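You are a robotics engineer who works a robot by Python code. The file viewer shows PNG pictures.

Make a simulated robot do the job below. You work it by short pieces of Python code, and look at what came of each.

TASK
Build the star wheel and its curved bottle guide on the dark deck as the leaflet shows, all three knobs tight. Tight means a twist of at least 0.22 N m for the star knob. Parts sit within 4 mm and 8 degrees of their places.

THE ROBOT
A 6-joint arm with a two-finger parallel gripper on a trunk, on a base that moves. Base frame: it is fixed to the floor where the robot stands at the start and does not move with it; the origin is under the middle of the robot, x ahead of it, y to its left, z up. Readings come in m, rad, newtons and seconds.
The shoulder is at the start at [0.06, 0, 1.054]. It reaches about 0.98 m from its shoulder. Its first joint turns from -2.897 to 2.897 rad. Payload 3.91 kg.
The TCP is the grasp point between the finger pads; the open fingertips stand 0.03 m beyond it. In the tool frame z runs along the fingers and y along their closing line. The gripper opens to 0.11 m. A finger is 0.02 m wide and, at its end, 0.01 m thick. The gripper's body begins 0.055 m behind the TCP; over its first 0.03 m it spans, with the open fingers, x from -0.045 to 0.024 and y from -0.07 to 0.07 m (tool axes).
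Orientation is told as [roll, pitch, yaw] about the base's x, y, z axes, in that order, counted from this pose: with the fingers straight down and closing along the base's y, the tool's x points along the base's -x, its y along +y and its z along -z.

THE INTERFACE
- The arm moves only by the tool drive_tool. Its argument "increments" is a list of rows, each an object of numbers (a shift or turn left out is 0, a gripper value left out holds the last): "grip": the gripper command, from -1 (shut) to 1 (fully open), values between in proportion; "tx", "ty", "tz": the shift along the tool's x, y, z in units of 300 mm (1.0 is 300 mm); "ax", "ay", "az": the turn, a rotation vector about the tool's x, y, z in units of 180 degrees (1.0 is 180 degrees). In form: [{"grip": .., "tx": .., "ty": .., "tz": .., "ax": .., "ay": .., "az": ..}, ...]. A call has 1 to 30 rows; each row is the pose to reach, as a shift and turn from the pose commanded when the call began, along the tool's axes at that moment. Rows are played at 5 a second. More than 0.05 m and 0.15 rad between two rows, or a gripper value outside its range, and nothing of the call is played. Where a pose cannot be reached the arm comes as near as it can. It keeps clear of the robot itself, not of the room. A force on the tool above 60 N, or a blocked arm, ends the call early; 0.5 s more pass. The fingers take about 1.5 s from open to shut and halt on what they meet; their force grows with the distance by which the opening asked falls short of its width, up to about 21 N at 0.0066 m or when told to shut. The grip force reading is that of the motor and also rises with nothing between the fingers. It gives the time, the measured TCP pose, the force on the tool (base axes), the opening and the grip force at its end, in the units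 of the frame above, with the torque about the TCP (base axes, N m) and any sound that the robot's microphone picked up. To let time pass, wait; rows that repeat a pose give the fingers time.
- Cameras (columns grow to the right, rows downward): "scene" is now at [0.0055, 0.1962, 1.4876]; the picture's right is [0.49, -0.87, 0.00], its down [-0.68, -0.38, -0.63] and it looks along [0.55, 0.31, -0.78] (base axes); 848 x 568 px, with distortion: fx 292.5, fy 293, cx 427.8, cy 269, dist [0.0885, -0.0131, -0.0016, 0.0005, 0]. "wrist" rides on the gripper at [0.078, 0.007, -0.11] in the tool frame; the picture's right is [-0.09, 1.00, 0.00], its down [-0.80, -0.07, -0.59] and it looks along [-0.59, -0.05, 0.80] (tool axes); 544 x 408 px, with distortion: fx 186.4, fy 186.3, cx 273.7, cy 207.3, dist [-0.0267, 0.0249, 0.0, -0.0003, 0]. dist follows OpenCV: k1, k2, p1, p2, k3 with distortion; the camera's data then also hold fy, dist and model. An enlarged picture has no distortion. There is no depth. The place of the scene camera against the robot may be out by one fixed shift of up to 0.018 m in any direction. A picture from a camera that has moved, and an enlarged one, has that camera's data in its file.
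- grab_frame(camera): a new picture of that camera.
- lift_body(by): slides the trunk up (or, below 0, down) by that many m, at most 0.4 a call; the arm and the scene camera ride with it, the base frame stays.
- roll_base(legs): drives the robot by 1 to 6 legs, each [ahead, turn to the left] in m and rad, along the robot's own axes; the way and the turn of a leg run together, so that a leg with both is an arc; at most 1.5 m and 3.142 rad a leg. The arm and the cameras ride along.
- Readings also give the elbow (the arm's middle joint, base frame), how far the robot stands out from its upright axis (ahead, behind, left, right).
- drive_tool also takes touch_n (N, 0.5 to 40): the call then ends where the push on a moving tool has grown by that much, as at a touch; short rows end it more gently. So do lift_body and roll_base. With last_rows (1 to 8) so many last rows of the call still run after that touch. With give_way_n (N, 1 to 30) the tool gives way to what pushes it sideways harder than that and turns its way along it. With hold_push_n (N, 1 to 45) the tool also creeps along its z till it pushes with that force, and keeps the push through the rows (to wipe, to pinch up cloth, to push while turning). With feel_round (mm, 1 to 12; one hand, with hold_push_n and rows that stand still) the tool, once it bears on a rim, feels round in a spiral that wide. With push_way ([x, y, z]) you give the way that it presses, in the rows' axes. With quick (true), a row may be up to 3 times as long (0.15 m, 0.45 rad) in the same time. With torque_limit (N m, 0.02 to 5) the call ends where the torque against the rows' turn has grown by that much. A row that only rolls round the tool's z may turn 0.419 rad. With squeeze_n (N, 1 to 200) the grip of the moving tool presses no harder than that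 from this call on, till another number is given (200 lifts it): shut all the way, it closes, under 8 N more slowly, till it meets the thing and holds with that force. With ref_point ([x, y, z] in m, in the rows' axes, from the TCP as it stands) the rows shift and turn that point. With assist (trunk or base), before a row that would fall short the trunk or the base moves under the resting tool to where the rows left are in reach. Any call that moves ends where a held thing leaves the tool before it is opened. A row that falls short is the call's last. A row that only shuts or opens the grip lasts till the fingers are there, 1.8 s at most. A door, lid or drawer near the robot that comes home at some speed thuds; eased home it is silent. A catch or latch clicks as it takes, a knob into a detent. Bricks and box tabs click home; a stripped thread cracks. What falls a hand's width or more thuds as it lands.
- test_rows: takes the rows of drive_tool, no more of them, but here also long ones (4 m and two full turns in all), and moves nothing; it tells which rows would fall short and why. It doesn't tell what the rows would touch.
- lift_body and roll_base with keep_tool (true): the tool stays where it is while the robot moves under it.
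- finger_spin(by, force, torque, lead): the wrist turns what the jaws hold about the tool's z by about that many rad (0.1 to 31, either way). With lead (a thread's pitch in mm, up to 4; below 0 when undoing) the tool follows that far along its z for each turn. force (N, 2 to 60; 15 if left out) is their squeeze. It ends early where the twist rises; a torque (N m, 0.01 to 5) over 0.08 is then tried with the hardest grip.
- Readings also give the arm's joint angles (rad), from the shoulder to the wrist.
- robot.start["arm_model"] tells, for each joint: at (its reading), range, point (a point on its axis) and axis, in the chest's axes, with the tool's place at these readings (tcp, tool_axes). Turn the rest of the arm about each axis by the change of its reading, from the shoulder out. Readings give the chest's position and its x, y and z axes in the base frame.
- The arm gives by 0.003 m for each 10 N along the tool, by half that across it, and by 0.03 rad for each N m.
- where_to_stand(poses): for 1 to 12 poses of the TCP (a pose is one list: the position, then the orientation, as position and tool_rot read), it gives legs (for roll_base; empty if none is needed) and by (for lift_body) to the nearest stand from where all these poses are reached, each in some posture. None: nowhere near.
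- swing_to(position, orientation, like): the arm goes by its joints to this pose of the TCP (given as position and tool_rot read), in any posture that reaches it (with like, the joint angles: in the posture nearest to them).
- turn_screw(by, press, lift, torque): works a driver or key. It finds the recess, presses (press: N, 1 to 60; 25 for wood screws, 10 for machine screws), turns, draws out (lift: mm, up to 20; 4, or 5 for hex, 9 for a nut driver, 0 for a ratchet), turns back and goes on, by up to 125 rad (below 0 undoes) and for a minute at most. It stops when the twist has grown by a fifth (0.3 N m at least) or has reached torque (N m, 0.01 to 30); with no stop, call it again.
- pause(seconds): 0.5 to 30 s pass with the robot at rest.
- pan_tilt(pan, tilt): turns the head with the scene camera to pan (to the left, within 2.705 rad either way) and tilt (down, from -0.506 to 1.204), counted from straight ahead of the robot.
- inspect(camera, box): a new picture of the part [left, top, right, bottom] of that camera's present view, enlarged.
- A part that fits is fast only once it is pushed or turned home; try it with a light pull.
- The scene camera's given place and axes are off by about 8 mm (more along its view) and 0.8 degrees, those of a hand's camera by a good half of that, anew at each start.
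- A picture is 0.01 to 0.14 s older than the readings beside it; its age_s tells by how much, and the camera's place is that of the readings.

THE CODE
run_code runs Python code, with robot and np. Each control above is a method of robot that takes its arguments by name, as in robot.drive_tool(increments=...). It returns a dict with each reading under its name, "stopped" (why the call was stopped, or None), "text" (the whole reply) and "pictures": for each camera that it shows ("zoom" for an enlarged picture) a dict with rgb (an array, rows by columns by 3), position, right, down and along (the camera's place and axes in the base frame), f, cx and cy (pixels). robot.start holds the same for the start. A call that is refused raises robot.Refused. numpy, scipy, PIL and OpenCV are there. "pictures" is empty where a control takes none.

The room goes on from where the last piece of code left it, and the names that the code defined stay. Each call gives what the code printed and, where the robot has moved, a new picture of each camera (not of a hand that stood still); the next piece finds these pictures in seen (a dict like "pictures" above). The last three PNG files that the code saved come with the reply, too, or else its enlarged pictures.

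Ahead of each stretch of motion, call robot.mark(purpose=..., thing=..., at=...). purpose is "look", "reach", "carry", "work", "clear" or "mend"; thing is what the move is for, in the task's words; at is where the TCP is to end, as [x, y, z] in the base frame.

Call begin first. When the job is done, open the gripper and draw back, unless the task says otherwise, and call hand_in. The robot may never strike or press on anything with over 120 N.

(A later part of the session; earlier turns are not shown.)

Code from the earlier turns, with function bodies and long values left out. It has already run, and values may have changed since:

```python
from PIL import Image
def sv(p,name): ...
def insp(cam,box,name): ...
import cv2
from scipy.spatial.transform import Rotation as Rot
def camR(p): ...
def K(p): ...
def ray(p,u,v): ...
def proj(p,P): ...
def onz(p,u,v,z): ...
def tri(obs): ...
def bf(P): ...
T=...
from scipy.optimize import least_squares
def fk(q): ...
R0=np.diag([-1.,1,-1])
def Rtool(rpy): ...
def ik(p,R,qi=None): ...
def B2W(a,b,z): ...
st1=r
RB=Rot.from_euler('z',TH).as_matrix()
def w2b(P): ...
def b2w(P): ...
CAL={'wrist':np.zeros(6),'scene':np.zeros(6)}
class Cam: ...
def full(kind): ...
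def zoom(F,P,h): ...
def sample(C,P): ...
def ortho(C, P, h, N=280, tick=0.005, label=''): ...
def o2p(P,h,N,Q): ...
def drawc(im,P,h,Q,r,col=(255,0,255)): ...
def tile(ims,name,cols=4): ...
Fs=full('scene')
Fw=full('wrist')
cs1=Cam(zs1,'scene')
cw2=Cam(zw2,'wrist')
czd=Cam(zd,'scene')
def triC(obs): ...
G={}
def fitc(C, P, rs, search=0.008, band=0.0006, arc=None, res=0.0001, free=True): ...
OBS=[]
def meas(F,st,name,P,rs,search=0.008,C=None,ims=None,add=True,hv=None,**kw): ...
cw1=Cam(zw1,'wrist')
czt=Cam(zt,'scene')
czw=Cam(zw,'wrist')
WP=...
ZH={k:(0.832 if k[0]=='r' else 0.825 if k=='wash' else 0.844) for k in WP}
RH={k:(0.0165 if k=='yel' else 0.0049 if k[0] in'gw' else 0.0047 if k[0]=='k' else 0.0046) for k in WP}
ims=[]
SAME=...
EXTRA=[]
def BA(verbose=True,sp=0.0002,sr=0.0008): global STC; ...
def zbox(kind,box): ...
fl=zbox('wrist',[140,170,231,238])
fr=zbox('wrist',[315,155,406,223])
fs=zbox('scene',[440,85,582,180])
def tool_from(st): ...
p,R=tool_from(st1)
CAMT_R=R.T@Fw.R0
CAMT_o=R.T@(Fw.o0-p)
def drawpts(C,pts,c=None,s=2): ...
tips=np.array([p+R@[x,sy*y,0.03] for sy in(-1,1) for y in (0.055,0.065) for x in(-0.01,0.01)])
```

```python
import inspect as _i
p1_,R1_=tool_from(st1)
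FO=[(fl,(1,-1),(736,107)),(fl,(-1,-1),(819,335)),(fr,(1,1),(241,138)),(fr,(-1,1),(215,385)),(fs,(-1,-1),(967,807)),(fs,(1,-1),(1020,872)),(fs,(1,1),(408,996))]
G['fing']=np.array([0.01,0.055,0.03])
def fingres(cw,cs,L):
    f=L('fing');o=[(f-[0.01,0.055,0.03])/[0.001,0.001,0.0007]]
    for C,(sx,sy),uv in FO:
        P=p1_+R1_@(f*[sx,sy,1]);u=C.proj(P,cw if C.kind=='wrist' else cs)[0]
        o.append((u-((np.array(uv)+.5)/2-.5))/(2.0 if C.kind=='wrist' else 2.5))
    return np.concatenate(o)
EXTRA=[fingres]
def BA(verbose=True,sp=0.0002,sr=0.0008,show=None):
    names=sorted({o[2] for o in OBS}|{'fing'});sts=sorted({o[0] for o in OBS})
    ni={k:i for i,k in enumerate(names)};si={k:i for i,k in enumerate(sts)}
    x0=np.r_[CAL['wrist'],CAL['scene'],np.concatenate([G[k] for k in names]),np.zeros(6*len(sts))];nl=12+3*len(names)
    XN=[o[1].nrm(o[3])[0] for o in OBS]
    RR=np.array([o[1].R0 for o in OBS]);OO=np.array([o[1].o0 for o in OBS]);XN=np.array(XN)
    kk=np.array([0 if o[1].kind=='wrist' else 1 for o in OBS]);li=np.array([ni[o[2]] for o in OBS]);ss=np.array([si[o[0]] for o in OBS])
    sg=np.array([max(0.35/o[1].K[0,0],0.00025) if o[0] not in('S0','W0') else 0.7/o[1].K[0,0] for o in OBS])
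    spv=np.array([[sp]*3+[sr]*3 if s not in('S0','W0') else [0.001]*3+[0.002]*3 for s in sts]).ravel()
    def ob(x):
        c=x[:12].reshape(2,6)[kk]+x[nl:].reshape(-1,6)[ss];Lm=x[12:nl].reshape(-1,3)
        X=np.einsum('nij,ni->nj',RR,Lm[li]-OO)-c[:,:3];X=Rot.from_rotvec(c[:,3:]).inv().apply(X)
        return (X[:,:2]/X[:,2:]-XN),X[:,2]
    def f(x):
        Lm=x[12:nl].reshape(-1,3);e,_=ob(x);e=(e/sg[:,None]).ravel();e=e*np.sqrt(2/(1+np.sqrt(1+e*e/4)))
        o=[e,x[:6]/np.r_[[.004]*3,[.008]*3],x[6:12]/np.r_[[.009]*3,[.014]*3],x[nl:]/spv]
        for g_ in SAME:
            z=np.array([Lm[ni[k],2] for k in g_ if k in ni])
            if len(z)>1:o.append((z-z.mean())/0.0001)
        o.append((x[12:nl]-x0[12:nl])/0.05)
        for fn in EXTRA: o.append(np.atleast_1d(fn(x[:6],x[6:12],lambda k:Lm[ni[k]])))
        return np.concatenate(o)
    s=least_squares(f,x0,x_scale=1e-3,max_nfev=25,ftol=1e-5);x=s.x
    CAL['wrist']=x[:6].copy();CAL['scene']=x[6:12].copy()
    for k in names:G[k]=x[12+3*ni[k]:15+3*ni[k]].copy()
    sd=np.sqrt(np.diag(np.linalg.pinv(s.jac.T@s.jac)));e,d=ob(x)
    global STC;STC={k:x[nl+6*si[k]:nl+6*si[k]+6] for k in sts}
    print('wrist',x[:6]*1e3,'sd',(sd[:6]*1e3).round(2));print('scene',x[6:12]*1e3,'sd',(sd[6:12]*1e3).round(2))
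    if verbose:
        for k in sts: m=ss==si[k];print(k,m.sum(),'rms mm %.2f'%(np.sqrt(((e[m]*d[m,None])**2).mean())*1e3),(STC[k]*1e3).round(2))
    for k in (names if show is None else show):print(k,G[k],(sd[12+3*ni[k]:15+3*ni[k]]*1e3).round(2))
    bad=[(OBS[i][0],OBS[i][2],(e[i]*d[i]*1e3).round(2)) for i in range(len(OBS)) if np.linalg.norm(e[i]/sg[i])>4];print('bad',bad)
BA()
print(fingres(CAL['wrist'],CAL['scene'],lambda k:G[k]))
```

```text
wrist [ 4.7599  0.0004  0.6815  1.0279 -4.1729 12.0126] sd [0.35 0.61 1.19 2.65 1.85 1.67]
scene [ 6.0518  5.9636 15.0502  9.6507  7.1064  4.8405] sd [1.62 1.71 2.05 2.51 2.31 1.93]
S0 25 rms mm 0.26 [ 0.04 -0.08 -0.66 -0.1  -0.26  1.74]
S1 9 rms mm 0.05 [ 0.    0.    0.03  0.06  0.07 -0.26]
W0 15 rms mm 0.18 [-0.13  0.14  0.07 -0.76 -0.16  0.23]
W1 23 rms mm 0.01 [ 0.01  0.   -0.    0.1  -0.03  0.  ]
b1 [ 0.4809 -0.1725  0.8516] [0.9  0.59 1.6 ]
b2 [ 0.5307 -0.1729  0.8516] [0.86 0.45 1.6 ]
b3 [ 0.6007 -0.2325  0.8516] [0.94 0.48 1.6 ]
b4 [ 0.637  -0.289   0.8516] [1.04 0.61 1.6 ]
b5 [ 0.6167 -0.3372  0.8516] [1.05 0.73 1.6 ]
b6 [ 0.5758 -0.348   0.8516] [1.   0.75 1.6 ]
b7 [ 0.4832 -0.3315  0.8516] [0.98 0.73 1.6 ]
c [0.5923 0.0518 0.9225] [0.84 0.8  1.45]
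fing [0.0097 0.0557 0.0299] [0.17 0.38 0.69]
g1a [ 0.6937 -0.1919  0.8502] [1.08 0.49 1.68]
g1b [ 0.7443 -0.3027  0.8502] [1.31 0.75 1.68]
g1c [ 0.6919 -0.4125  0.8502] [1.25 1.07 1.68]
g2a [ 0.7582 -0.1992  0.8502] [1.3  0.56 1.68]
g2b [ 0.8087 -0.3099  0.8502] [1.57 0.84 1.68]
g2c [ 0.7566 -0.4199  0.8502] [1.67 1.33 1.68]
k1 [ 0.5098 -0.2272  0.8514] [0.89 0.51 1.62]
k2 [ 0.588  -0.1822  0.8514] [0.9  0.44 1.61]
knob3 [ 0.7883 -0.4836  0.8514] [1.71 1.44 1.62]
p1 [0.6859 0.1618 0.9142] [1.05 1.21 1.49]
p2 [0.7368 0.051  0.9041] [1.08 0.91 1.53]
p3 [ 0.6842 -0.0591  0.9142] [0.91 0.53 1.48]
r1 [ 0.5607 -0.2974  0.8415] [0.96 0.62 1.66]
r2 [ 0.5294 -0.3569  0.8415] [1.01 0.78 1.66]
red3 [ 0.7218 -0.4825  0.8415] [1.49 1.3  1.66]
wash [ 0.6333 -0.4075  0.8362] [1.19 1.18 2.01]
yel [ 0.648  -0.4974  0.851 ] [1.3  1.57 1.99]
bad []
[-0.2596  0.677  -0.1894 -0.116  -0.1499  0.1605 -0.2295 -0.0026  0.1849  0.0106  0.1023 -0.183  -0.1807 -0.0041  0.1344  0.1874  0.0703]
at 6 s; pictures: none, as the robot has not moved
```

```python
def omap(C,P,h,N=800,step=0.02):
    im=ortho(C,P,h,N=N,tick=1)
    for v in np.arange(np.ceil((P[0]-h)/step),(P[0]+h)/step)*step:
        y=int(round((N-1)/2*(1-(v-P[0])/h)));cv2.line(im,(0,y),(12,y),(255,0,255),1);cv2.putText(im,'%.2f'%v,(14,y+4),0,0.35,(255,0,255),1,cv2.LINE_AA)
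    for v in np.arange(np.ceil((P[1]-h)/step),(P[1]+h)/step)*step:
        x=int(round((N-1)/2*(1-(v-P[1])/h)));cv2.line(im,(x,0),(x,12),(255,0,255),1);cv2.putText(im,'%.2f'%v,(x-16,24),0,0.35,(255,0,255),1,cv2.LINE_AA)
    return im
P=np.array([0.57,-0.28,0.836]);Image.fromarray(omap(zoom(Fw,P,0.11),P,0.135)).save('a.png')
P=np.array([0.54,-0.465,0.886]);Image.fromarray(omap(zoom(Fw,P,0.08),P,0.08,N=700)).save('b.png')
P=np.array([0.58,0.34,0.853]);Image.fromarray(omap(zoom(Fs,P,0.12),P,0.12)).save('c.png')
for k,a,b in [('BR',(567,43),(71,350)),('BL',(111,138),(401,327))]: print(k,triC([(cs1,a),(cw2,b)]))
print('trayFR',triC([(czt,(771,424)),(cw1,(46,24)),(czw,(55,317))]))
print('trayFL',triC([(czt,(236,521)),(czw,(374,78))]))
for a,b in [((587,251),(183,184)),((669,239),(118,190)),((746,329),(36,62)),((662,345),(113,54)),((659,297),(125,129))]: print('hub',triC([(czt,a),(cw1,b)]))
```

```text
BR (array([ 0.7526, -0.1117,  0.8392]), array([0.0004, 0.0004]))
BL (array([0.7553, 0.2131, 0.8388]), array([0.0003, 0.0003]))
trayFR (array([ 0.4563, -0.519 ,  0.8266]), array([0.0008, 0.0003, 0.001 ]))
trayFL (array([ 0.4585, -0.1502,  0.8281]), array([0.0002, 0.0002]))
hub (array([ 0.5705, -0.426 ,  0.8925]), array([0.0005, 0.0005]))
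hub (array([ 0.5701, -0.4858,  0.8913]), array([0.0002, 0.0002]))
hub (array([ 0.4898, -0.483 ,  0.8937]), array([0.0004, 0.0004]))
hub (array([ 0.4901, -0.4264,  0.892 ]), array([0.0001, 0.0001]))
hub (array([ 0.5305, -0.4556,  0.8843]), array([0.0002, 0.0002]))
at 6 s; pictures: a.png, b.png, c.png
```

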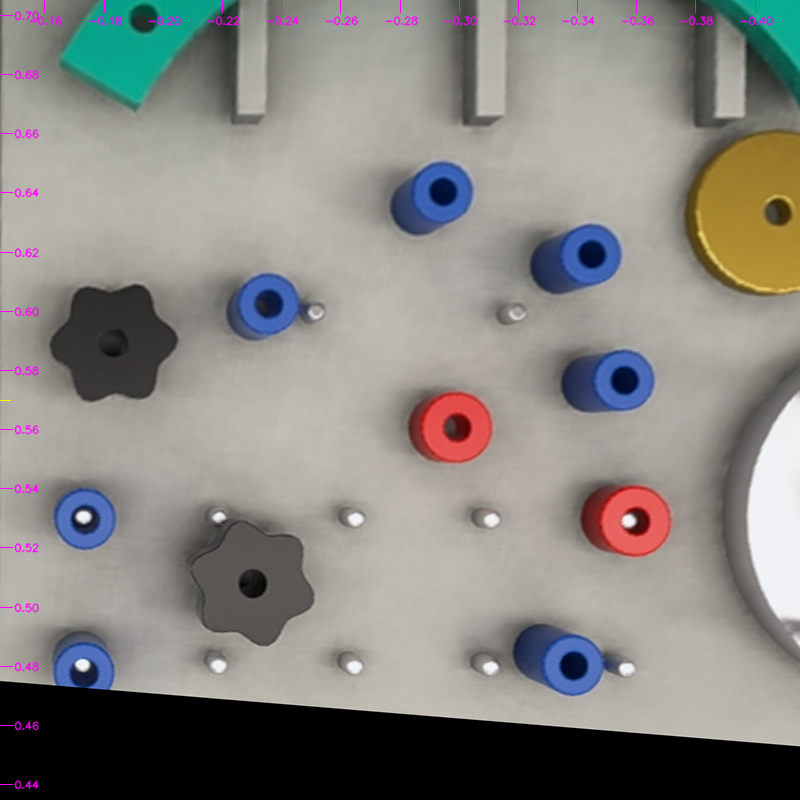

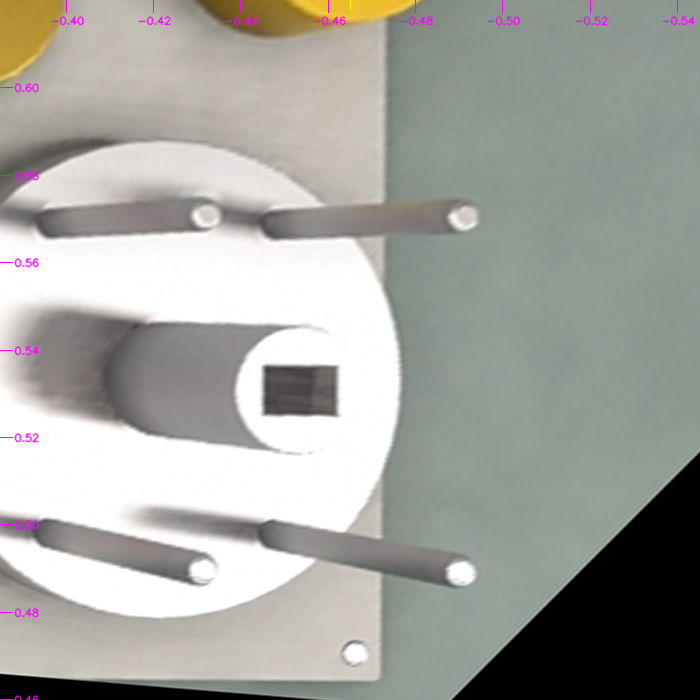

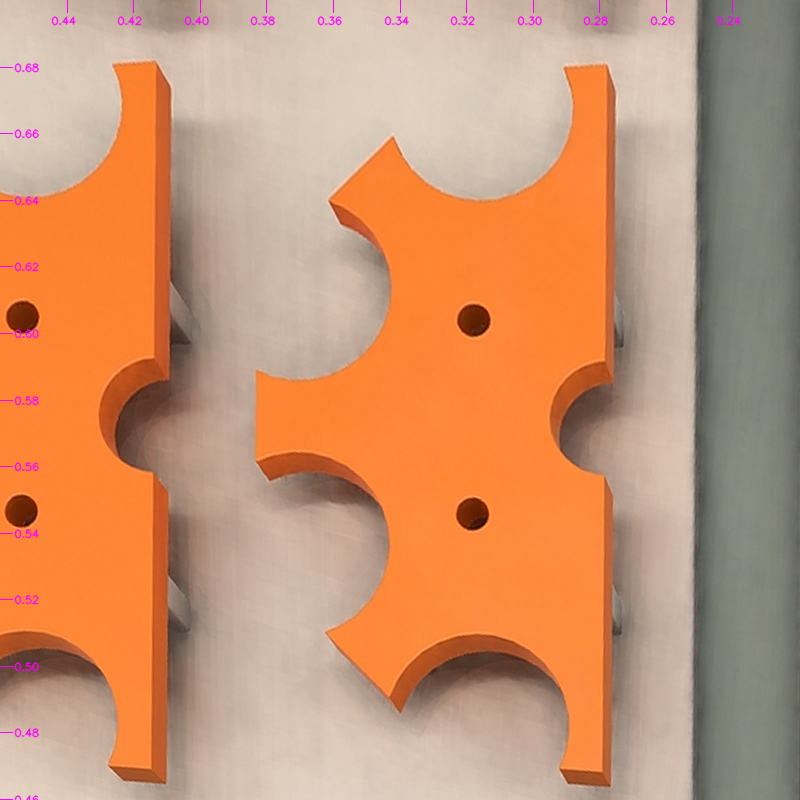

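```python
ST={}
def Ryaw(y): return Rot.from_euler('z',y).as_matrix()@R0
def yaw_of(R): return float(np.arctan2(-R[1,0],-R[0,0]))
def tilt_of(R): return Rot.from_matrix(R@Ryaw(yaw_of(R)).T).as_rotvec()[:2]
def upd(r):
    ST['r']=r;ST['p'],ST['R']=tool_from(r);ST['w']=r['width']
def rep(r,tag=''):
    p,R=tool_from(r);F=w2b(r['ft_force'])
    extra=[l for l in r['text'].split('\n') if l.split(':')[0] not in('clock','position','tool_rot','ft_force','moment','width','finger_force','joint angles','elbow','trunk travel left (down, up)','robot x, y, heading','stands out','chest position','chest axes','head pan, tilt')]
    print(tag,'t',r['clock'],'p',p,'yaw %.4f'%yaw_of(R),'tilt',(tilt_of(R)*1e3).round(1),'p-pc',((p-ST['pc'])*1e3).round(1),'F',F.round(1),'M',w2b(r['moment']).round(2),'w',r['width'],'gf',r['finger_force'],'stop',r['stopped'],extra)
upd(st1);ST['pc']=ST['p'].copy();ST['Rc']=Ryaw(yaw_of(ST['R']));ST['g']=1.0
def gw(w): return float(np.clip(2*w/0.11-1,-1,1))
def mkrows(poses,grips=None):
    rows=[]
    for i,(p,R) in enumerate(poses):
        d=ST['Rc'].T@(p-ST['pc'])/0.3;a=Rot.from_matrix(ST['Rc'].T@R).as_rotvec()/np.pi
        row=dict(tx=float(d[0]),ty=float(d[1]),tz=float(d[2]),ax=float(a[0]),ay=float(a[1]),az=float(a[2]))
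        if grips is not None and grips[i] is not None: row['grip']=float(grips[i])
        rows.append(row)
    return rows
def drive(poses,grips=None,tag='',**kw):
    for i in range(0,len(poses),30):
        ps=poses[i:i+30];gs=None if grips is None else grips[i:i+30]
        r=robot.drive_tool(increments=mkrows(ps,gs),**kw);upd(r)
        if r['stopped'] or any(k in kw for k in('hold_push_n','give_way_n')):
            ST['pc']=ST['p'].copy();ST['Rc']=ST['R'].copy();rep(r,tag);return r
        ST['pc'],ST['Rc']=ps[-1][0].copy(),ps[-1][1].copy()
    rep(r,tag);return r
def traj(wps,v=0.22,acc=0.45,w=0.68,blend=0.05):
    k=v/w;y0=yaw_of(ST['Rc']);Q=[np.r_[ST['pc'],y0*k]]
    for q in wps:
        q=np.array(q,float);Q.append(np.r_[q[:3],q[3]*k if len(q)>3 else Q[-1][3]])
    Q=[q for i,q in enumerate(Q) if i==0 or np.linalg.norm(q-Q[i-1])>1e-6]
    if len(Q)<2: return [(ST['pc'].copy(),ST['Rc'].copy())]
    bl=np.broadcast_to(blend,(len(wps),)) if np.ndim(blend)==0 else blend
    pts=[Q[0]]
    def line(a,b):
        m=max(2,int(np.linalg.norm(b-a)/0.001));pts.extend(a+(b-a)*s for s in np.linspace(0,1,m)[1:])
    for i in range(1,len(Q)-1):
        a,b,c=Q[i-1:i+2];la,lc=np.linalg.norm(b-a),np.linalg.norm(c-b)
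        A=b+(a-b)/la*min(bl[i-1],la*(0.5 if i>1 else 0.9));C=b+(c-b)/lc*min(bl[i-1]*1.5,lc*(0.5 if i<len(Q)-2 else 0.9))
        if np.linalg.norm(A-pts[-1])>1e-6: line(pts[-1],A)
        pts.extend((1-s)**2*A+2*s*(1-s)*b+s*s*C for s in np.linspace(0,1,40)[1:])
    line(pts[-1],Q[-1]);pts=np.array(pts);dd=np.diff(pts,axis=0)
    ds=np.maximum(np.linalg.norm(dd[:,:3],axis=1),abs(dd[:,3]));u=dd/np.linalg.norm(dd,axis=1)[:,None]
    kap=np.r_[0,np.linalg.norm(np.diff(u,axis=0),axis=1)/((ds[1:]+ds[:-1])/2),0]
    vv=np.minimum(v,np.sqrt(acc*1.3/(kap+1e-6)));vv[0]=vv[-1]=0
    for i in range(len(ds)): vv[i+1]=min(vv[i+1],np.sqrt(vv[i]**2+2*acc*ds[i]))
    for i in range(len(ds))[::-1]: vv[i]=min(vv[i],np.sqrt(vv[i+1]**2+2*acc*0.7*ds[i]))
    tt=np.r_[0,np.cumsum(2*ds/(vv[1:]+vv[:-1]+1e-3))];m=max(1,int(np.ceil(tt[-1]/0.2)))
    ts=np.linspace(0,tt[-1],m+1)[1:];X=np.array([np.interp(ts,tt,pts[:,j]) for j in range(4)]).T
    t0=np.r_[tilt_of(ST['Rc']),0];t1=np.r_[ST.get('tilt',np.zeros(2)),0]
    return [(x[:3],Rot.from_rotvec(t0+(t1-t0)*(i+1)/m).as_matrix()@Ryaw(x[3]/k)) for i,x in enumerate(X)]
def go(wps,width=None,gfrom=0,tag='',v=0.22,acc=0.45,blend=0.05,**kw):
    ps=traj(wps,v=v,acc=acc,blend=blend);gs=None
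    if width is not None: gs=[gw(width) if i>=gfrom else None for i in range(len(ps))]
    return drive(ps,gs,tag=tag,**kw)
def grip(width,tag='grip',**kw):
    return drive([(ST['pc'].copy(),ST['Rc'].copy())],[gw(width)],tag=tag,**kw)
def mark(purpose,thing,at): robot.mark(purpose=purpose,thing=thing,at=[float(x) for x in b2w(np.array(at[:3],float))])
def test(poses):
    idx=np.unique(np.linspace(0,len(poses)-1,min(30,len(poses))).round().astype(int))
    r=robot.test_rows(increments=mkrows([poses[i] for i in idx]));print(r['text'])
Y0=-0.008
tgt=np.r_[G['r1'][:2],0.905]
mark('reach','red spacer',np.r_[G['r1'][:2],0.86])
r=go([np.r_[tgt[:2],0.96,Y0],np.r_[tgt,Y0]],width=0.044)
print(r['joint angles'],r['chest position'])
```

```text
t 8.1 p [ 0.5622 -0.2984  0.9041] yaw -0.0038 tilt [-2.  2.] p-pc [ 1.5 -1.  -0.9] F [ 0.1 -0.9  1. ] M [0.02 0.01 0.01] w 0.0441 gf 0.0 stop None ["joints allow a turn about the tool's z of: [3.665, -2.269]"]
[0.744, 0.457, 0.0, 2.093, -0.003, 0.592, -0.721] [0.1275, 0.1067, 1.0534]
at 8 s; pictures: scene, wrist
```

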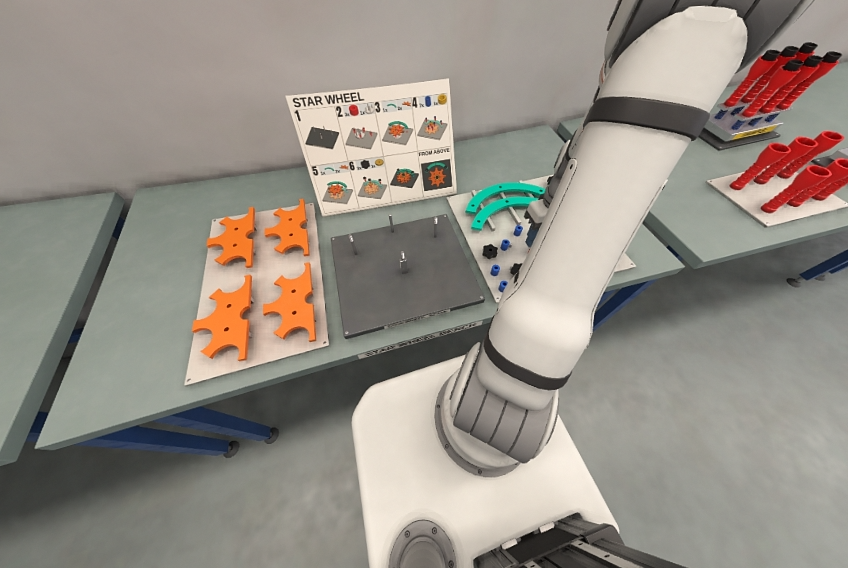

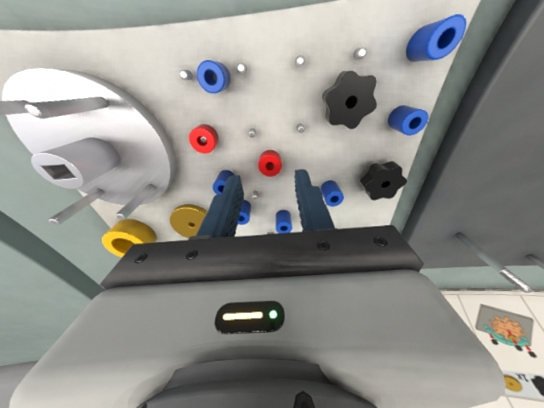

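```python
def small(ims,name,cols=8,s=150): tile([cv2.resize(m,(s,s),interpolation=cv2.INTER_AREA) for m in ims],name,cols)
RH.update(c=0.003,p1=0.003,p3=0.003,p2=0.0026)
def survey(st,names,kind='wrist',search=0.003,band=0.0005,name='a.png'):
    F=full(kind);ims=[]
    for k in names:
        u=F.proj(G[k])[0]
        if not(8<u[0]<F.rgb.shape[1]-8 and 8<u[1]<F.rgb.shape[0]-8): print(k,'out');continue
        meas(F,st,k,G[k],RH[k],search=search,band=band,ims=ims)
    small(ims,name);return F
Fw=survey('W2',['r1','r2','b7','b1','b2','k1','k2','b3','b4','wash'])
BA(show=['r1','r2','red3','b1','b2','c','p1','p2','p3','fing','wash','yel'])
```

```text
W2 r1     [ 0.5605 -0.2965  0.8415] d [-0.19  0.93] r [4.53] e 0.04 in 0.93
W2 r2     [ 0.5294 -0.3558  0.8415] d [-0.05  1.08] r [4.56] e 0.04 in 0.84
W2 b7     [ 0.4834 -0.3306  0.8516] d [0.17 0.91] r [4.55] e 0.02 in 1.00
W2 b1     [ 0.481  -0.1723  0.8516] d [0.06 0.19] r [4.52] e 0.02 in 1.00
W2 b2     [ 0.5307 -0.1727  0.8516] d [0.03 0.18] r [4.51] e 0.02 in 1.00
W2 k1     [ 0.5097 -0.2268  0.8514] d [-0.06  0.48] r [4.53] e 0.05 in 0.63
W2 k2     [ 0.5878 -0.1821  0.8514] d [-0.16  0.07] r [4.35] e 0.05 in 0.84
W2 b3     [ 0.6002 -0.2321  0.8516] d [-0.48  0.44] r [4.48] e 0.02 in 1.00
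W2 b4     [ 0.6362 -0.2883  0.8516] d [-0.75  0.67] r [4.46] e 0.02 in 1.00
W2 wash   [ 0.6322 -0.4062  0.8362] d [-1.03  1.32] r [4.73] e 0.05 in 0.72
wrist [ 4.5987 -0.1821  0.3711 -0.3126 -3.3264 12.5819] sd [0.29 0.48 1.17 1.16 1.48 1.4 ]
scene [ 6.3859  6.5507 14.0271 10.3056  5.6568  5.9835] sd [1.38 1.18 1.43 1.75 1.87 1.7 ]
S0 25 rms mm 0.28 [-0.06 -0.08 -0.69  0.01 -0.23  1.7 ]
S1 9 rms mm 0.06 [-0.01  0.01  0.04  0.01 -0.06 -0.27]
W0 15 rms mm 0.20 [-0.12 -0.36  0.23  0.01 -0.62 -0.15]
W1 23 rms mm 0.03 [ 0.14 -0.03  0.07  0.33  0.35  0.64]
W2 10 rms mm 0.02 [-0.15  0.06 -0.09 -0.37 -0.35 -0.54]
r1 [ 0.5608 -0.2968  0.8411] [0.59 0.28 1.19]
r2 [ 0.5295 -0.3563  0.8411] [0.61 0.34 1.2 ]
red3 [ 0.7219 -0.482   0.8411] [0.75 0.64 1.2 ]
b1 [ 0.4808 -0.172   0.851 ] [0.6  0.34 1.18]
b2 [ 0.5308 -0.1724  0.851 ] [0.6  0.28 1.18]
c [0.5925 0.0526 0.9225] [0.76 0.44 1.19]
p1 [0.6863 0.1628 0.9144] [0.93 0.63 1.22]
p2 [0.7372 0.0518 0.9043] [0.84 0.53 1.26]
p3 [ 0.6844 -0.0585  0.9143] [0.7  0.35 1.22]
fing [0.0098 0.0558 0.0299] [0.17 0.38 0.69]
wash [ 0.6336 -0.4075  0.835 ] [0.67 0.42 1.22]
yel [ 0.6482 -0.4971  0.8503] [0.8  1.16 1.68]
bad []
at 8 s; pictures: a.png
```

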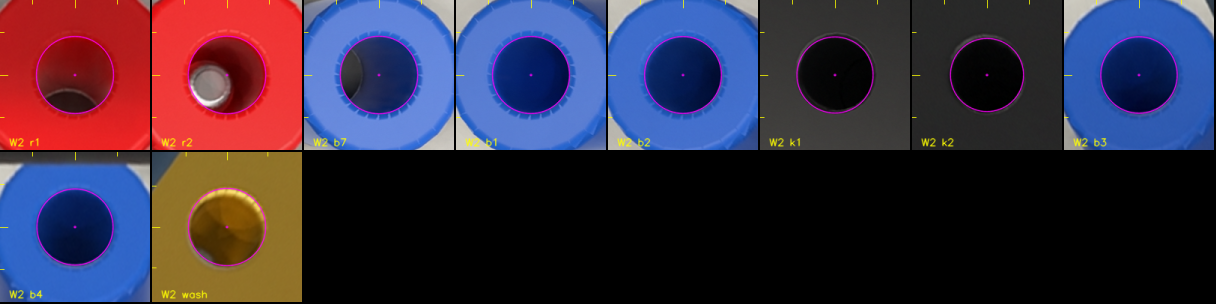

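```python
ZT=0.8262;ZD=0.8382
def err(): return ST['p']-ST['pc']
def yerr(): return yaw_of(ST['R'])-yaw_of(ST['Rc'])
H={}
def pick(xy,z,yaw=None,v=0.12,**kw):
    e=err();tg=np.r_[xy[:2],z]-e
    y=yaw_of(ST['Rc']) if yaw is None else yaw-yerr()
    zm=ST['pc'][2]+(tg[2]-ST['pc'][2])*0.4
    r=go([np.r_[tg[:2],zm,y],np.r_[tg,y]],tag='down',v=v,blend=0.01)
    if r['stopped']: raise Exception('stopped')
    r=grip(0,**kw);H['p']=ST['p'].copy();H['R']=ST['R'].copy();return r
def carry(to,yaw,zup,tag='carry',blend=0.04,**kw):
    p=ST['pc'];y=yaw_of(ST['Rc'])
    wps=[np.r_[p[:2],zup,y],np.r_[to[:2],zup,yaw],np.r_[to[:3],yaw]]
    return go(wps,tag=tag,blend=blend,**kw)
pick(G['r1'],ZT+0.0335)
H['top']=H['p'][2]-G['r1'][2];H['bot']=H['p'][2]-ZT
mark('carry','red spacer',np.r_[G['p3'][:2],ZD+H['bot']])
r=carry(np.r_[G['p3'][:2],G['p3'][2]+0.024+H['bot']],Y0,0.98)
```

```text
down t 9.2 p [ 0.5597 -0.2963  0.861 ] yaw -0.0038 tilt [-2.  4.] p-pc [ 0.5 -0.6  0.4] F [0.  0.6 0.3] M [-0.02 -0.01  0.03] w 0.0441 gf 0.1 stop None ["joints allow a turn about the tool's z of: [3.665, -2.269]"]
grip t 10.2 p [ 0.5597 -0.2965  0.8607] yaw -0.0038 tilt [-2.  4.] p-pc [ 0.5 -0.7  0.1] F [-0.2 -0.9  1. ] M [-0.01 -0.03  0.  ] w 0.0229 gf 20.9 stop None ['mean force: [-0.37, -0.03, 0.01]', "joints allow a turn about the tool's z of: [3.665, -2.269]"]
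carry t 13.2 p [ 0.6828 -0.0579  0.9728] yaw -0.0038 tilt [-2.  4.] p-pc [-1.7  0.6 -0. ] F [-0.7 -0.4 -0.7] M [ 0.01  0.02 -0.03] w 0.0229 gf 21.0 stop None ["joints allow a turn about the tool's z of: [3.142, -2.793]"]
at 13 s; pictures: scene, wrist
```

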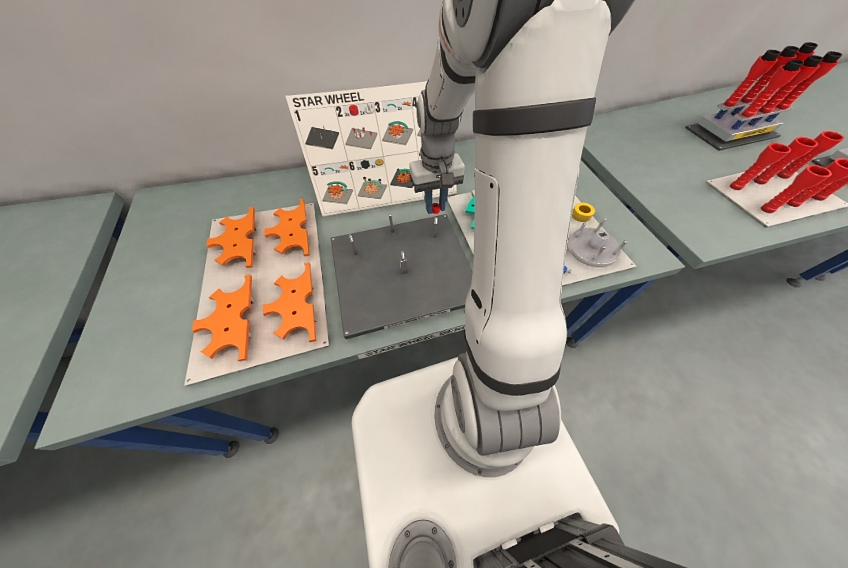

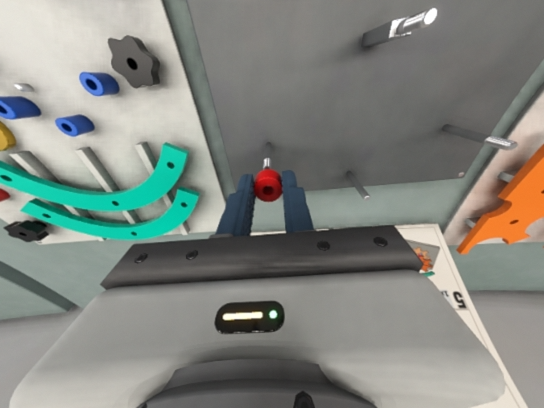

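```python
Fw=survey('W3',['p3','p2','p1','c','k2','b3','b4','g1a','g1b','g2a','g2b','g1c'],search=0.002,band=0.0004)
BA(show=['c','p1','p2','p3','r2','red3','fing'])
def inhand(F,top,rs,xy=(0,0),search=0.004,name='b.png',ims=None,**kw):
    P=ST['p']+ST['R']@[xy[0],xy[1],top];loc=[] if ims is None else ims
    Q=meas(F,'hand','held',P,rs,search=search,ims=loc,add=False,**kw)
    if ims is None: tile(loc,name)
    t=ST['R'].T@(Q-ST['p']);print('   in tool',(t*1e3).round(2));return Q,t
Q,tt=inhand(Fw,H['top'],[0.0045])
Image.fromarray(zoom(Fw,G['p3']+[0,0,0.01],0.02).rgb).save('c.png')
```

```text
W3 p3     [ 0.6838 -0.0579  0.9143] d [-0.61  0.56] r [2.91] e 0.03 in 0.84
W3 p2     [0.7366 0.0523 0.9043] d [-0.59  0.54] r [2.71] e 0.04 in 0.76
W3 p1     [0.6855 0.1631 0.9144] d [-0.77  0.34] r [2.96] e 0.02 in 0.91
W3 c      [0.592  0.0532 0.9225] d [-0.47  0.57] r [3.] e 0.02 in 1.00
W3 k2     [ 0.5876 -0.1811  0.8509] d [-0.65  0.58] r [4.65] e 0.02 in 0.90
W3 b3     [ 0.6004 -0.2313  0.851 ] d [-0.45  0.67] r [4.53] e 0.02 in 1.00
W3 b4     [ 0.6367 -0.2879  0.851 ] d [-0.45  0.64] r [4.51] e 0.02 in 1.00
W3 g1a    [ 0.6933 -0.1907  0.8499] d [-0.65  0.65] r [4.86] e 0.02 in 1.00
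W3 g1b    [ 0.7441 -0.3014  0.8499] d [-0.5   0.85] r [4.81] e 0.03 in 0.99
W3 g2a    [ 0.758  -0.198   0.8499] d [-0.69  0.7 ] r [4.82] e 0.02 in 1.00
W3 g2b    [ 0.8085 -0.3086  0.8499] d [-0.58  0.95] r [4.78] e 0.04 in 0.98
g1c out
wrist [ 4.3955 -0.1491  0.3189 -0.1492 -2.0257 11.1937] sd [0.21 0.47 1.17 0.97 0.92 0.98]
scene [ 6.9966  6.9341 13.2178 10.069   4.8279  4.4456] sd [1.03 1.06 1.3  1.51 1.48 1.24]
S0 25 rms mm 0.29 [ 0.03 -0.1  -0.68 -0.11 -0.58  1.62]
S1 9 rms mm 0.08 [-0.02  0.01  0.04 -0.05 -0.13 -0.3 ]
W0 15 rms mm 0.18 [-0.32 -0.14  0.42 -0.41 -1.1  -0.2 ]
W1 23 rms mm 0.04 [ 0.28 -0.05 -0.01  0.74  0.5   0.55]
W2 10 rms mm 0.03 [-0.14 -0.   -0.03 -0.31 -0.23 -0.83]
W3 11 rms mm 0.02 [-0.15  0.08  0.01 -0.44 -0.16  0.22]
c [0.5919 0.053  0.9223] [0.6  0.32 1.15]
p1 [0.6854 0.1634 0.9142] [0.67 0.42 1.17]
p2 [0.7367 0.0523 0.9042] [0.66 0.35 1.2 ]
p3 [ 0.6841 -0.0581  0.9142] [0.59 0.24 1.16]
r2 [ 0.5296 -0.3565  0.8409] [0.6  0.33 1.18]
red3 [ 0.7223 -0.4817  0.8409] [0.7  0.49 1.18]
fing [0.0098 0.0558 0.0299] [0.17 0.38 0.69]
bad []
hand held   [ 0.684  -0.056   0.9532] d [1.34 1.92] r [4.51] e 0.07 in 0.91
   in tool [-1.33  1.92 19.59]
at 13 s; pictures: a.png, b.png, c.png
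```

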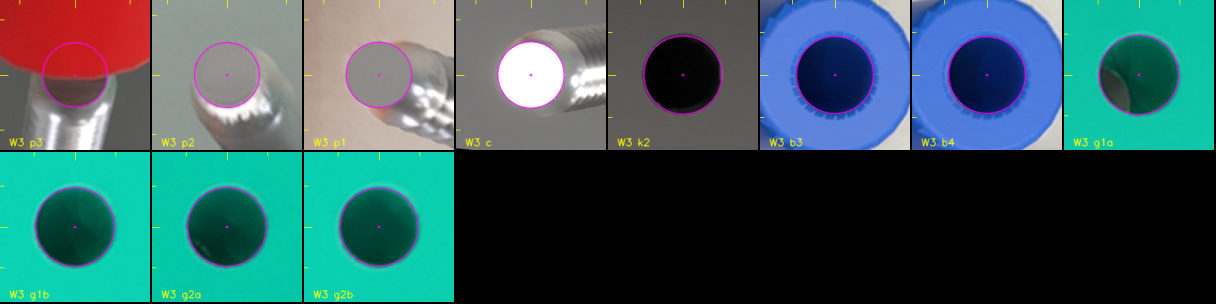

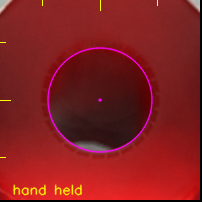

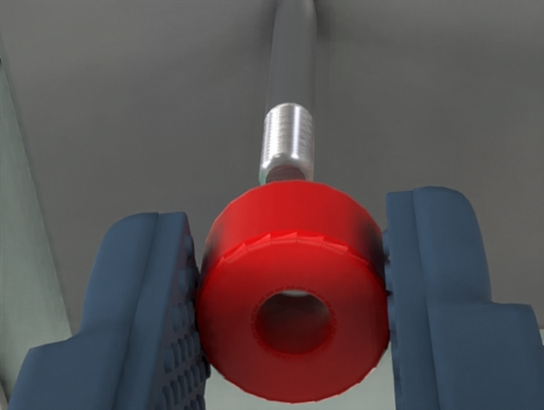

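```python
C=zoom(Fw,G['p3']+[0,0,0.01],0.02)
def px2tool(C,uv,axis,val):
    o,R=C.pose();d=R@np.r_[C.nrm(uv)[0],1];o=ST['R'].T@(o-ST['p']);d=ST['R'].T@d
    return o+d*(val-o[axis])/d[axis]
for uv in [(187,211),(386,192)]: print(px2tool(C,uv,2,0.03)*1e3)
Fs=full('scene');Cs=zoom(Fs,G['p3']+[0,0,0.03],0.03)
im=drawpts(Cs,[Q,G['p3'],ST['p']+ST['R']@[0,0,H['top']]],s=1);Image.fromarray(im).save('a.png')
Qs=meas(Fs,'S3','held',Q,[0.0045],search=0.003,add=False)
Ps=meas(Fs,'S3','p3',G['p3'],[0.003],search=0.002,add=False,band=0.0004)
```

```text
[  9.3974 -10.006   30.    ]
[ 9.4842 14.2166 30.    ]
S3 held   [ 0.6845 -0.0565  0.9532] d [ 0.42 -0.48] r [4.55] e 0.05 in 0.68
S3 p3     [ 0.6842 -0.0583  0.9142] d [ 0.12 -0.18] r [2.99] e 0.04 in 0.79
at 13 s; pictures: a.png
```

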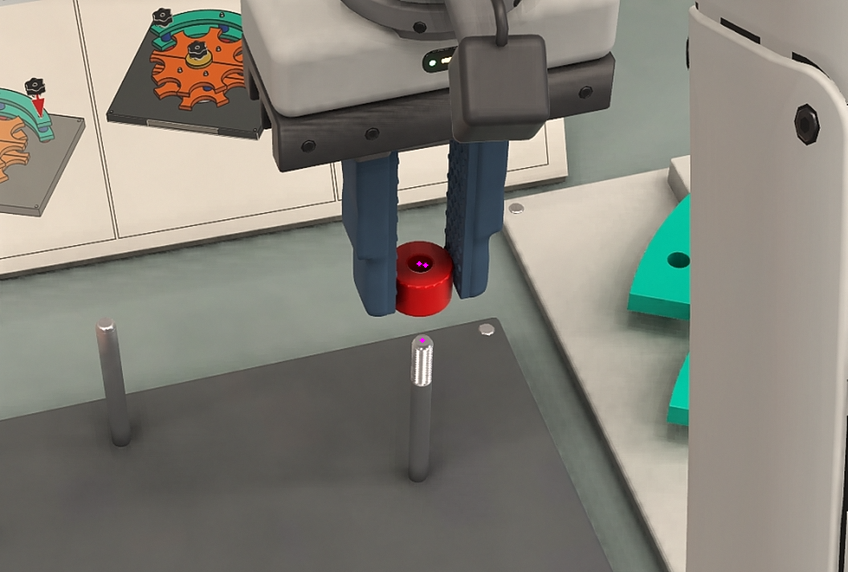

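```python
def hole_err(t,P): return (ST['p']+ST['R']@t-P)[:2]
def insert(t,P,bot,zseat,gap=0.003,touch=6,tol=0.0006,extra=0.0015):
    # t: hole in tool frame (at part bottom), P: post top
    t=np.r_[t[:2],bot]
    d=-hole_err(t,P);z=P[2]+gap+bot
    tg=ST['pc']+np.r_[d,z-ST['p'][2]]
    go([np.r_[tg[:2],(tg[2]+ST['pc'][2])/2],tg],tag='near',v=0.08,blend=0.006)
    for i in range(2):
        e=hole_err(t,P);print('   hole err',(e*1e3).round(2))
        if np.linalg.norm(e)<0.001: break
        go([ST['pc']-np.r_[e,0]],tag='trim')
    e=hole_err(t,P);p=ST['pc'].copy();ze=zseat+bot-extra-err()[2];R=ST['Rc'].copy()
    zs=np.r_[p[2]-0.001,np.linspace(p[2]-0.001,ze,max(2,int(np.ceil((p[2]-0.001-ze)/0.005))+1))[1:]]
    r=drive([(np.r_[p[:2]-e,z],R) for z in zs],tag='insert',touch_n=touch)
    print('   bottom above seat mm',round((ST['p'][2]-bot-zseat)*1e3,1),'hole err',(hole_err(t,P)*1e3).round(2))
    return r
def local(st,k):  # landmark as seen from this station (takes out the station's pose noise)
    o=[o for o in OBS if o[0]==st and o[2]==k][-1];return o[1].onz(o[3],G[k][2])
print(local('W3','p3'))
r=insert(tt,(local('W3','p3')+G['p3'])/2,H['bot'],ZD)
```

```text
[ 0.6839 -0.058   0.9142]
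near t 14.3 p [ 0.6845 -0.0597  0.952 ] yaw -0.0038 tilt [-2.  4.] p-pc [0.1 0.8 0.3] F [-0.  -1.3 -0.2] M [ 0.01  0.02 -0.02] w 0.0229 gf 21.1 stop None ["joints allow a turn about the tool's z of: [3.142, -2.793]"]
   hole err [1.77 0.24]
trim t 18.2 p [ 0.6829 -0.0605  0.9523] yaw -0.0018 tilt [-3.  2.] p-pc [0.2 0.3 0.6] F [-0.6 -0.1 -0.5] M [ 0.04 -0.    0.01] w 0.0229 gf 21.1 stop None ["joints allow a turn about the tool's z of: [3.142, -2.793]"]
   hole err [ 0.2  -0.63]
insert t 20.3 p [ 0.6839 -0.0593  0.9299] yaw -0.0018 tilt [-1.  2.] p-pc [0. 0. 0.] F [-0.9  2.8  1.9] M [ 0.07 -0.02  0.03] w 0.0229 gf 21.0 stop stopped in row 8: the force on the tool changed by as much as was asked; the commanded pose now lies on the row's line, as far along as the tool got ["joints allow a turn about the tool's z of: [3.142, -2.793]", "stopped in row 8: the force on the tool changed by as much as was asked; the commanded pose now lies on the row's line, as far along as the tool got"]
   bottom above seat mm 57.2 hole err [1.24 0.66]
at 20 s; pictures: scene, wrist
```

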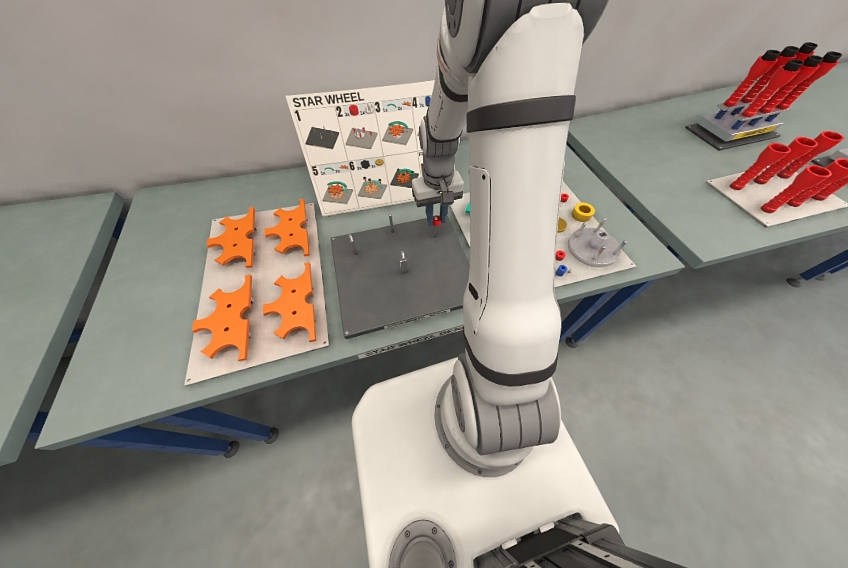

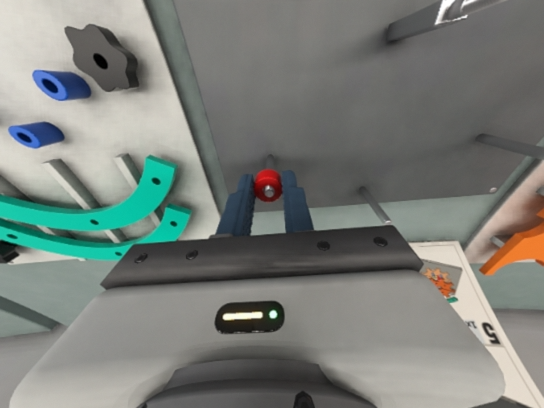

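```python
Fw=full('wrist');ims=[]
Q,t2=inhand(Fw,H['top'],[0.0045],xy=tt[:2],search=0.001,ims=ims,arc=(90,270))
P=meas(Fw,'x','p3',G['p3'],[0.003],search=0.002,ims=ims,add=False,band=0.0004)
for k in ['p2','k2','b3']: meas(Fw,'x',k,G[k],RH[k],search=0.002,ims=ims,add=False,band=0.0004)
tile(ims,'a.png',5);Image.fromarray(zoom(Fw,G['p3'],0.02).rgb).save('c.png')
print(ST['r']['text'])
```

```text
hand held   [ 0.6854 -0.0587  0.9103] d [ 0.15 -1.28] r [4.13] e 0.14 in 0.41
   in tool [-1.49  0.65 19.6 ]
x p3     [ 0.6837 -0.0595  0.9142] d [-0.33 -1.32] r [3.01] e 0.02 in 0.88
x p2     [0.7354 0.0512 0.9042] d [-1.3  -1.12] r [2.66] e 0.04 in 0.59
x k2     [ 0.5872 -0.1831  0.8508] d [-0.75 -1.53] r [4.66] e 0.04 in 0.86
x b3     [ 0.6001 -0.2334  0.8508] d [-0.68 -1.58] r [4.55] e 0.02 in 1.00
clock: 20.3
position: [0.5578, 0.4002, 0.9299]
tool_rot: [-0.001, 0.002, 0.707]
ft_force: [-2.5, 1.6, 1.9]
moment: [0.06, 0.03, 0.03]
width: 0.0229
finger_force: 21.0
joint angles: [0.148, 0.431, 0.0, 2.042, 0.0, 0.67, -0.129]
elbow: [0.3412, 0.2566, 1.3986]
joints allow a turn about the tool's z of: [3.142, -2.793]
trunk travel left (down, up): [-0.479, 0.131]
robot x, y, heading: [0.1258, 0.1093, 0.733]
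stands out: [0.568, 0.26, 0.263, 0.263]
chest position: [0.1275, 0.1069, 1.0534]
chest axes: [[0.747, 0.6648, -0.0001], [-0.6648, 0.747, -0.0003], [-0.0001, 0.0003, 1.0]]
head pan, tilt: [-0.3, 0.977]
stopped in row 8: the force on the tool changed by as much as was asked; the commanded pose now lies on the row's line, as far along as the tool got
at 20 s; pictures: a.png, c.png
```

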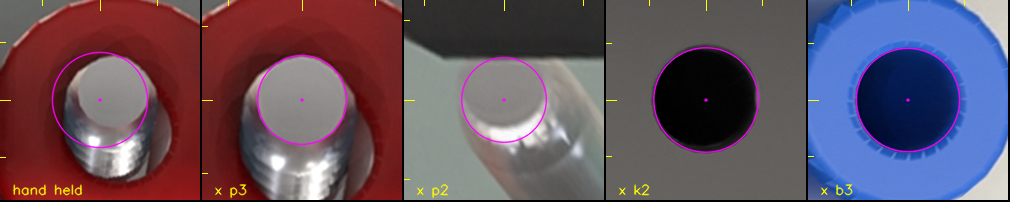

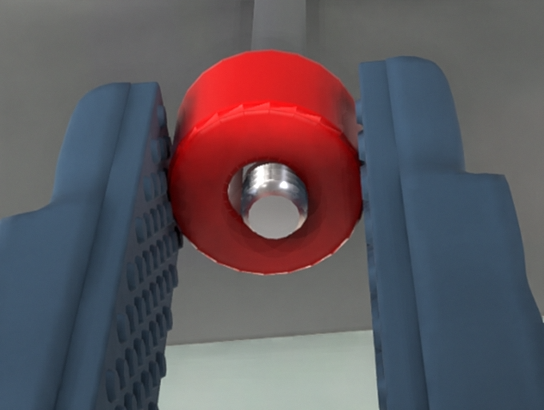

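```python
def tool_of_cam(F):
    R=F.R0@CAMT_R.T;return F.o0-R@CAMT_o,R
print(tool_of_cam(Fw)[0],ST['p'],tilt_of(tool_of_cam(Fw)[1]),yaw_of(tool_of_cam(Fw)[1]))
for o in OBS:
    if o[2]=='k2' and o[1].kind=='wrist': print(o[0],tool_of_cam(o[1])[0],tilt_of(tool_of_cam(o[1])[1]),yaw_of(tool_of_cam(o[1])[1]))
ims=[]
Q,t2=inhand(Fw,H['top'],[0.0115],xy=tt[:2],search=0.003,ims=ims)
Q,t2=inhand(Fw,H['top'],[0.0045],xy=t2[:2],search=0.0,ims=ims)
tile(ims,'a.png')
q=np.array(ST['r']['joint angles']);pp,RR=fk(q);ax=np.array(ST['r']['chest axes']).T
print(w2b(ax@pp+ST['r']['chest position']))
F2=full('wrist');print(F2.o0-Fw.o0)
```

```text
[ 0.6823 -0.0603  0.9285] [ 0.6839 -0.0593  0.9299] [0.0009 0.0043] -0.004468301494605879
W1 [ 0.6317 -0.1683  1.1199] [0.001 0.001] 0.01618243103754547
W0 [ 0.2374 -0.4333  1.1195] [0.0029 0.0025] -0.7106102390120168
W2 [ 0.5611 -0.2974  0.904 ] [-0.0002  0.0038] -0.004929808594983037
W3 [ 0.6834 -0.0559  0.9717] [-0.0011  0.0045] -0.004702358418279248
hand held   [ 0.6827 -0.0601  0.9103] d [-2.55 -2.68] r [11.62] e 0.09 in 0.43
   in tool [ 1.21 -0.76 19.61]
hand held   [ 0.6827 -0.0604  0.9103] d [-0.03 -0.31] r [4.45] e 0.06 in 0.52
   in tool [ 1.23 -1.07 19.6 ]
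[ 0.6825 -0.0603  0.9293]
[0. 0. 0.]
at 20 s; pictures: a.png
```

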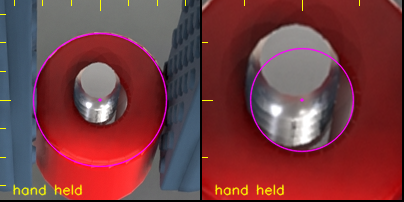

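```python
ims=[]
for k in ['p3','k2','b3','b4','g1a','g1b','g2a']:
    u=Fw.proj(G[k])[0]
    meas(Fw,'W4',k,G[k]+[-0.0006,-0.0014,0],RH[k],search=0.0015,ims=ims,band=0.0004)
Fs=full('scene')
for k in ['c','p1','p2']: meas(Fs,'S4',k,G[k],RH[k],search=0.002,ims=ims,band=0.0004)
print(Fs.o0,cs1.o0)
small(ims,'a.png')
BA(sp=0.0008,sr=0.0015,show=['c','p1','p2','p3','b1','b2','r2','red3','fing'])
```

```text
W4 p3     [ 0.6837 -0.0595  0.9142] d [0.23 0.03] r [3.] e 0.02 in 0.86
W4 k2     [ 0.5872 -0.1831  0.8508] d [-0.16 -0.12] r [4.66] e 0.02 in 0.90
W4 b3     [ 0.6001 -0.2334  0.8508] d [-0.07 -0.18] r [4.55] e 0.02 in 1.00
W4 b4     [ 0.6367 -0.2901  0.8509] d [ 0.05 -0.35] r [4.53] e 0.02 in 1.00
W4 g1a    [ 0.6933 -0.1925  0.8497] d [ 0.07 -0.08] r [4.87] e 0.02 in 1.00
W4 g1b    [ 0.7442 -0.3034  0.8497] d [ 0.01 -0.09] r [4.81] e 0.04 in 0.96
W4 g2a    [ 0.7581 -0.1998  0.8497] d [ 0.07 -0.09] r [4.82] e 0.04 in 1.00
S4 c      [0.592  0.0528 0.9223] d [ 0.08 -0.19] r [3.] e 0.03 in 1.00
S4 p1     [0.6857 0.1632 0.9142] d [ 0.26 -0.17] r [3.01] e 0.04 in 0.83
S4 p2     [0.7352 0.0524 0.9042] d [-1.43  0.07] r [2.53] e 0.09 in 0.71
[0.171  0.1234 1.4796] [0.171  0.123  1.4797]
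wrist [ 4.6327 -0.1658  0.4799 -0.0813 -3.3361 11.3175] sd [0.28 0.49 1.3  1.32 1.41 1.48]
scene [ 6.6628  7.0367 14.296  10.7961  5.8503  4.5948] sd [1.35 1.25 1.75 1.7  1.86 1.79]
S0 25 rms mm 0.29 [ 0.15 -0.22 -0.5  -0.55 -0.44  1.82]
S1 9 rms mm 0.06 [-0.03 -0.15  0.51 -0.37  0.07  0.03]
S4 3 rms mm 0.30 [-0.02  0.39 -0.08  0.73  0.26 -0.96]
W0 15 rms mm 0.18 [-0.09 -0.08  0.17 -0.35 -0.46  0.02]
W1 23 rms mm 0.04 [ 0.32 -0.01  0.06  1.32  0.16  0.39]
W2 10 rms mm 0.03 [-0.28  0.08 -0.57 -0.46  0.   -0.75]
W3 11 rms mm 0.02 [-0.74  0.07 -0.06 -0.14  0.04  0.33]
W4 7 rms mm 0.02 [ 0.8   0.07  0.4  -0.65 -0.07 -0.16]
c [0.5919 0.0523 0.9226] [0.82 0.6  1.33]
p1 [0.6853 0.1623 0.9144] [0.97 0.82 1.35]
p2 [0.7364 0.0516 0.9043] [0.95 0.65 1.38]
p3 [ 0.6838 -0.0587  0.9144] [0.83 0.48 1.35]
b1 [ 0.4805 -0.1722  0.8514] [0.74 0.52 1.4 ]
b2 [ 0.5304 -0.1725  0.8514] [0.74 0.47 1.4 ]
r2 [ 0.5294 -0.3564  0.8415] [0.84 0.66 1.43]
red3 [ 0.7217 -0.4817  0.8415] [1.11 0.92 1.43]
fing [0.0098 0.0557 0.0299] [0.17 0.42 0.69]
bad []
at 20 s; pictures: a.png
```

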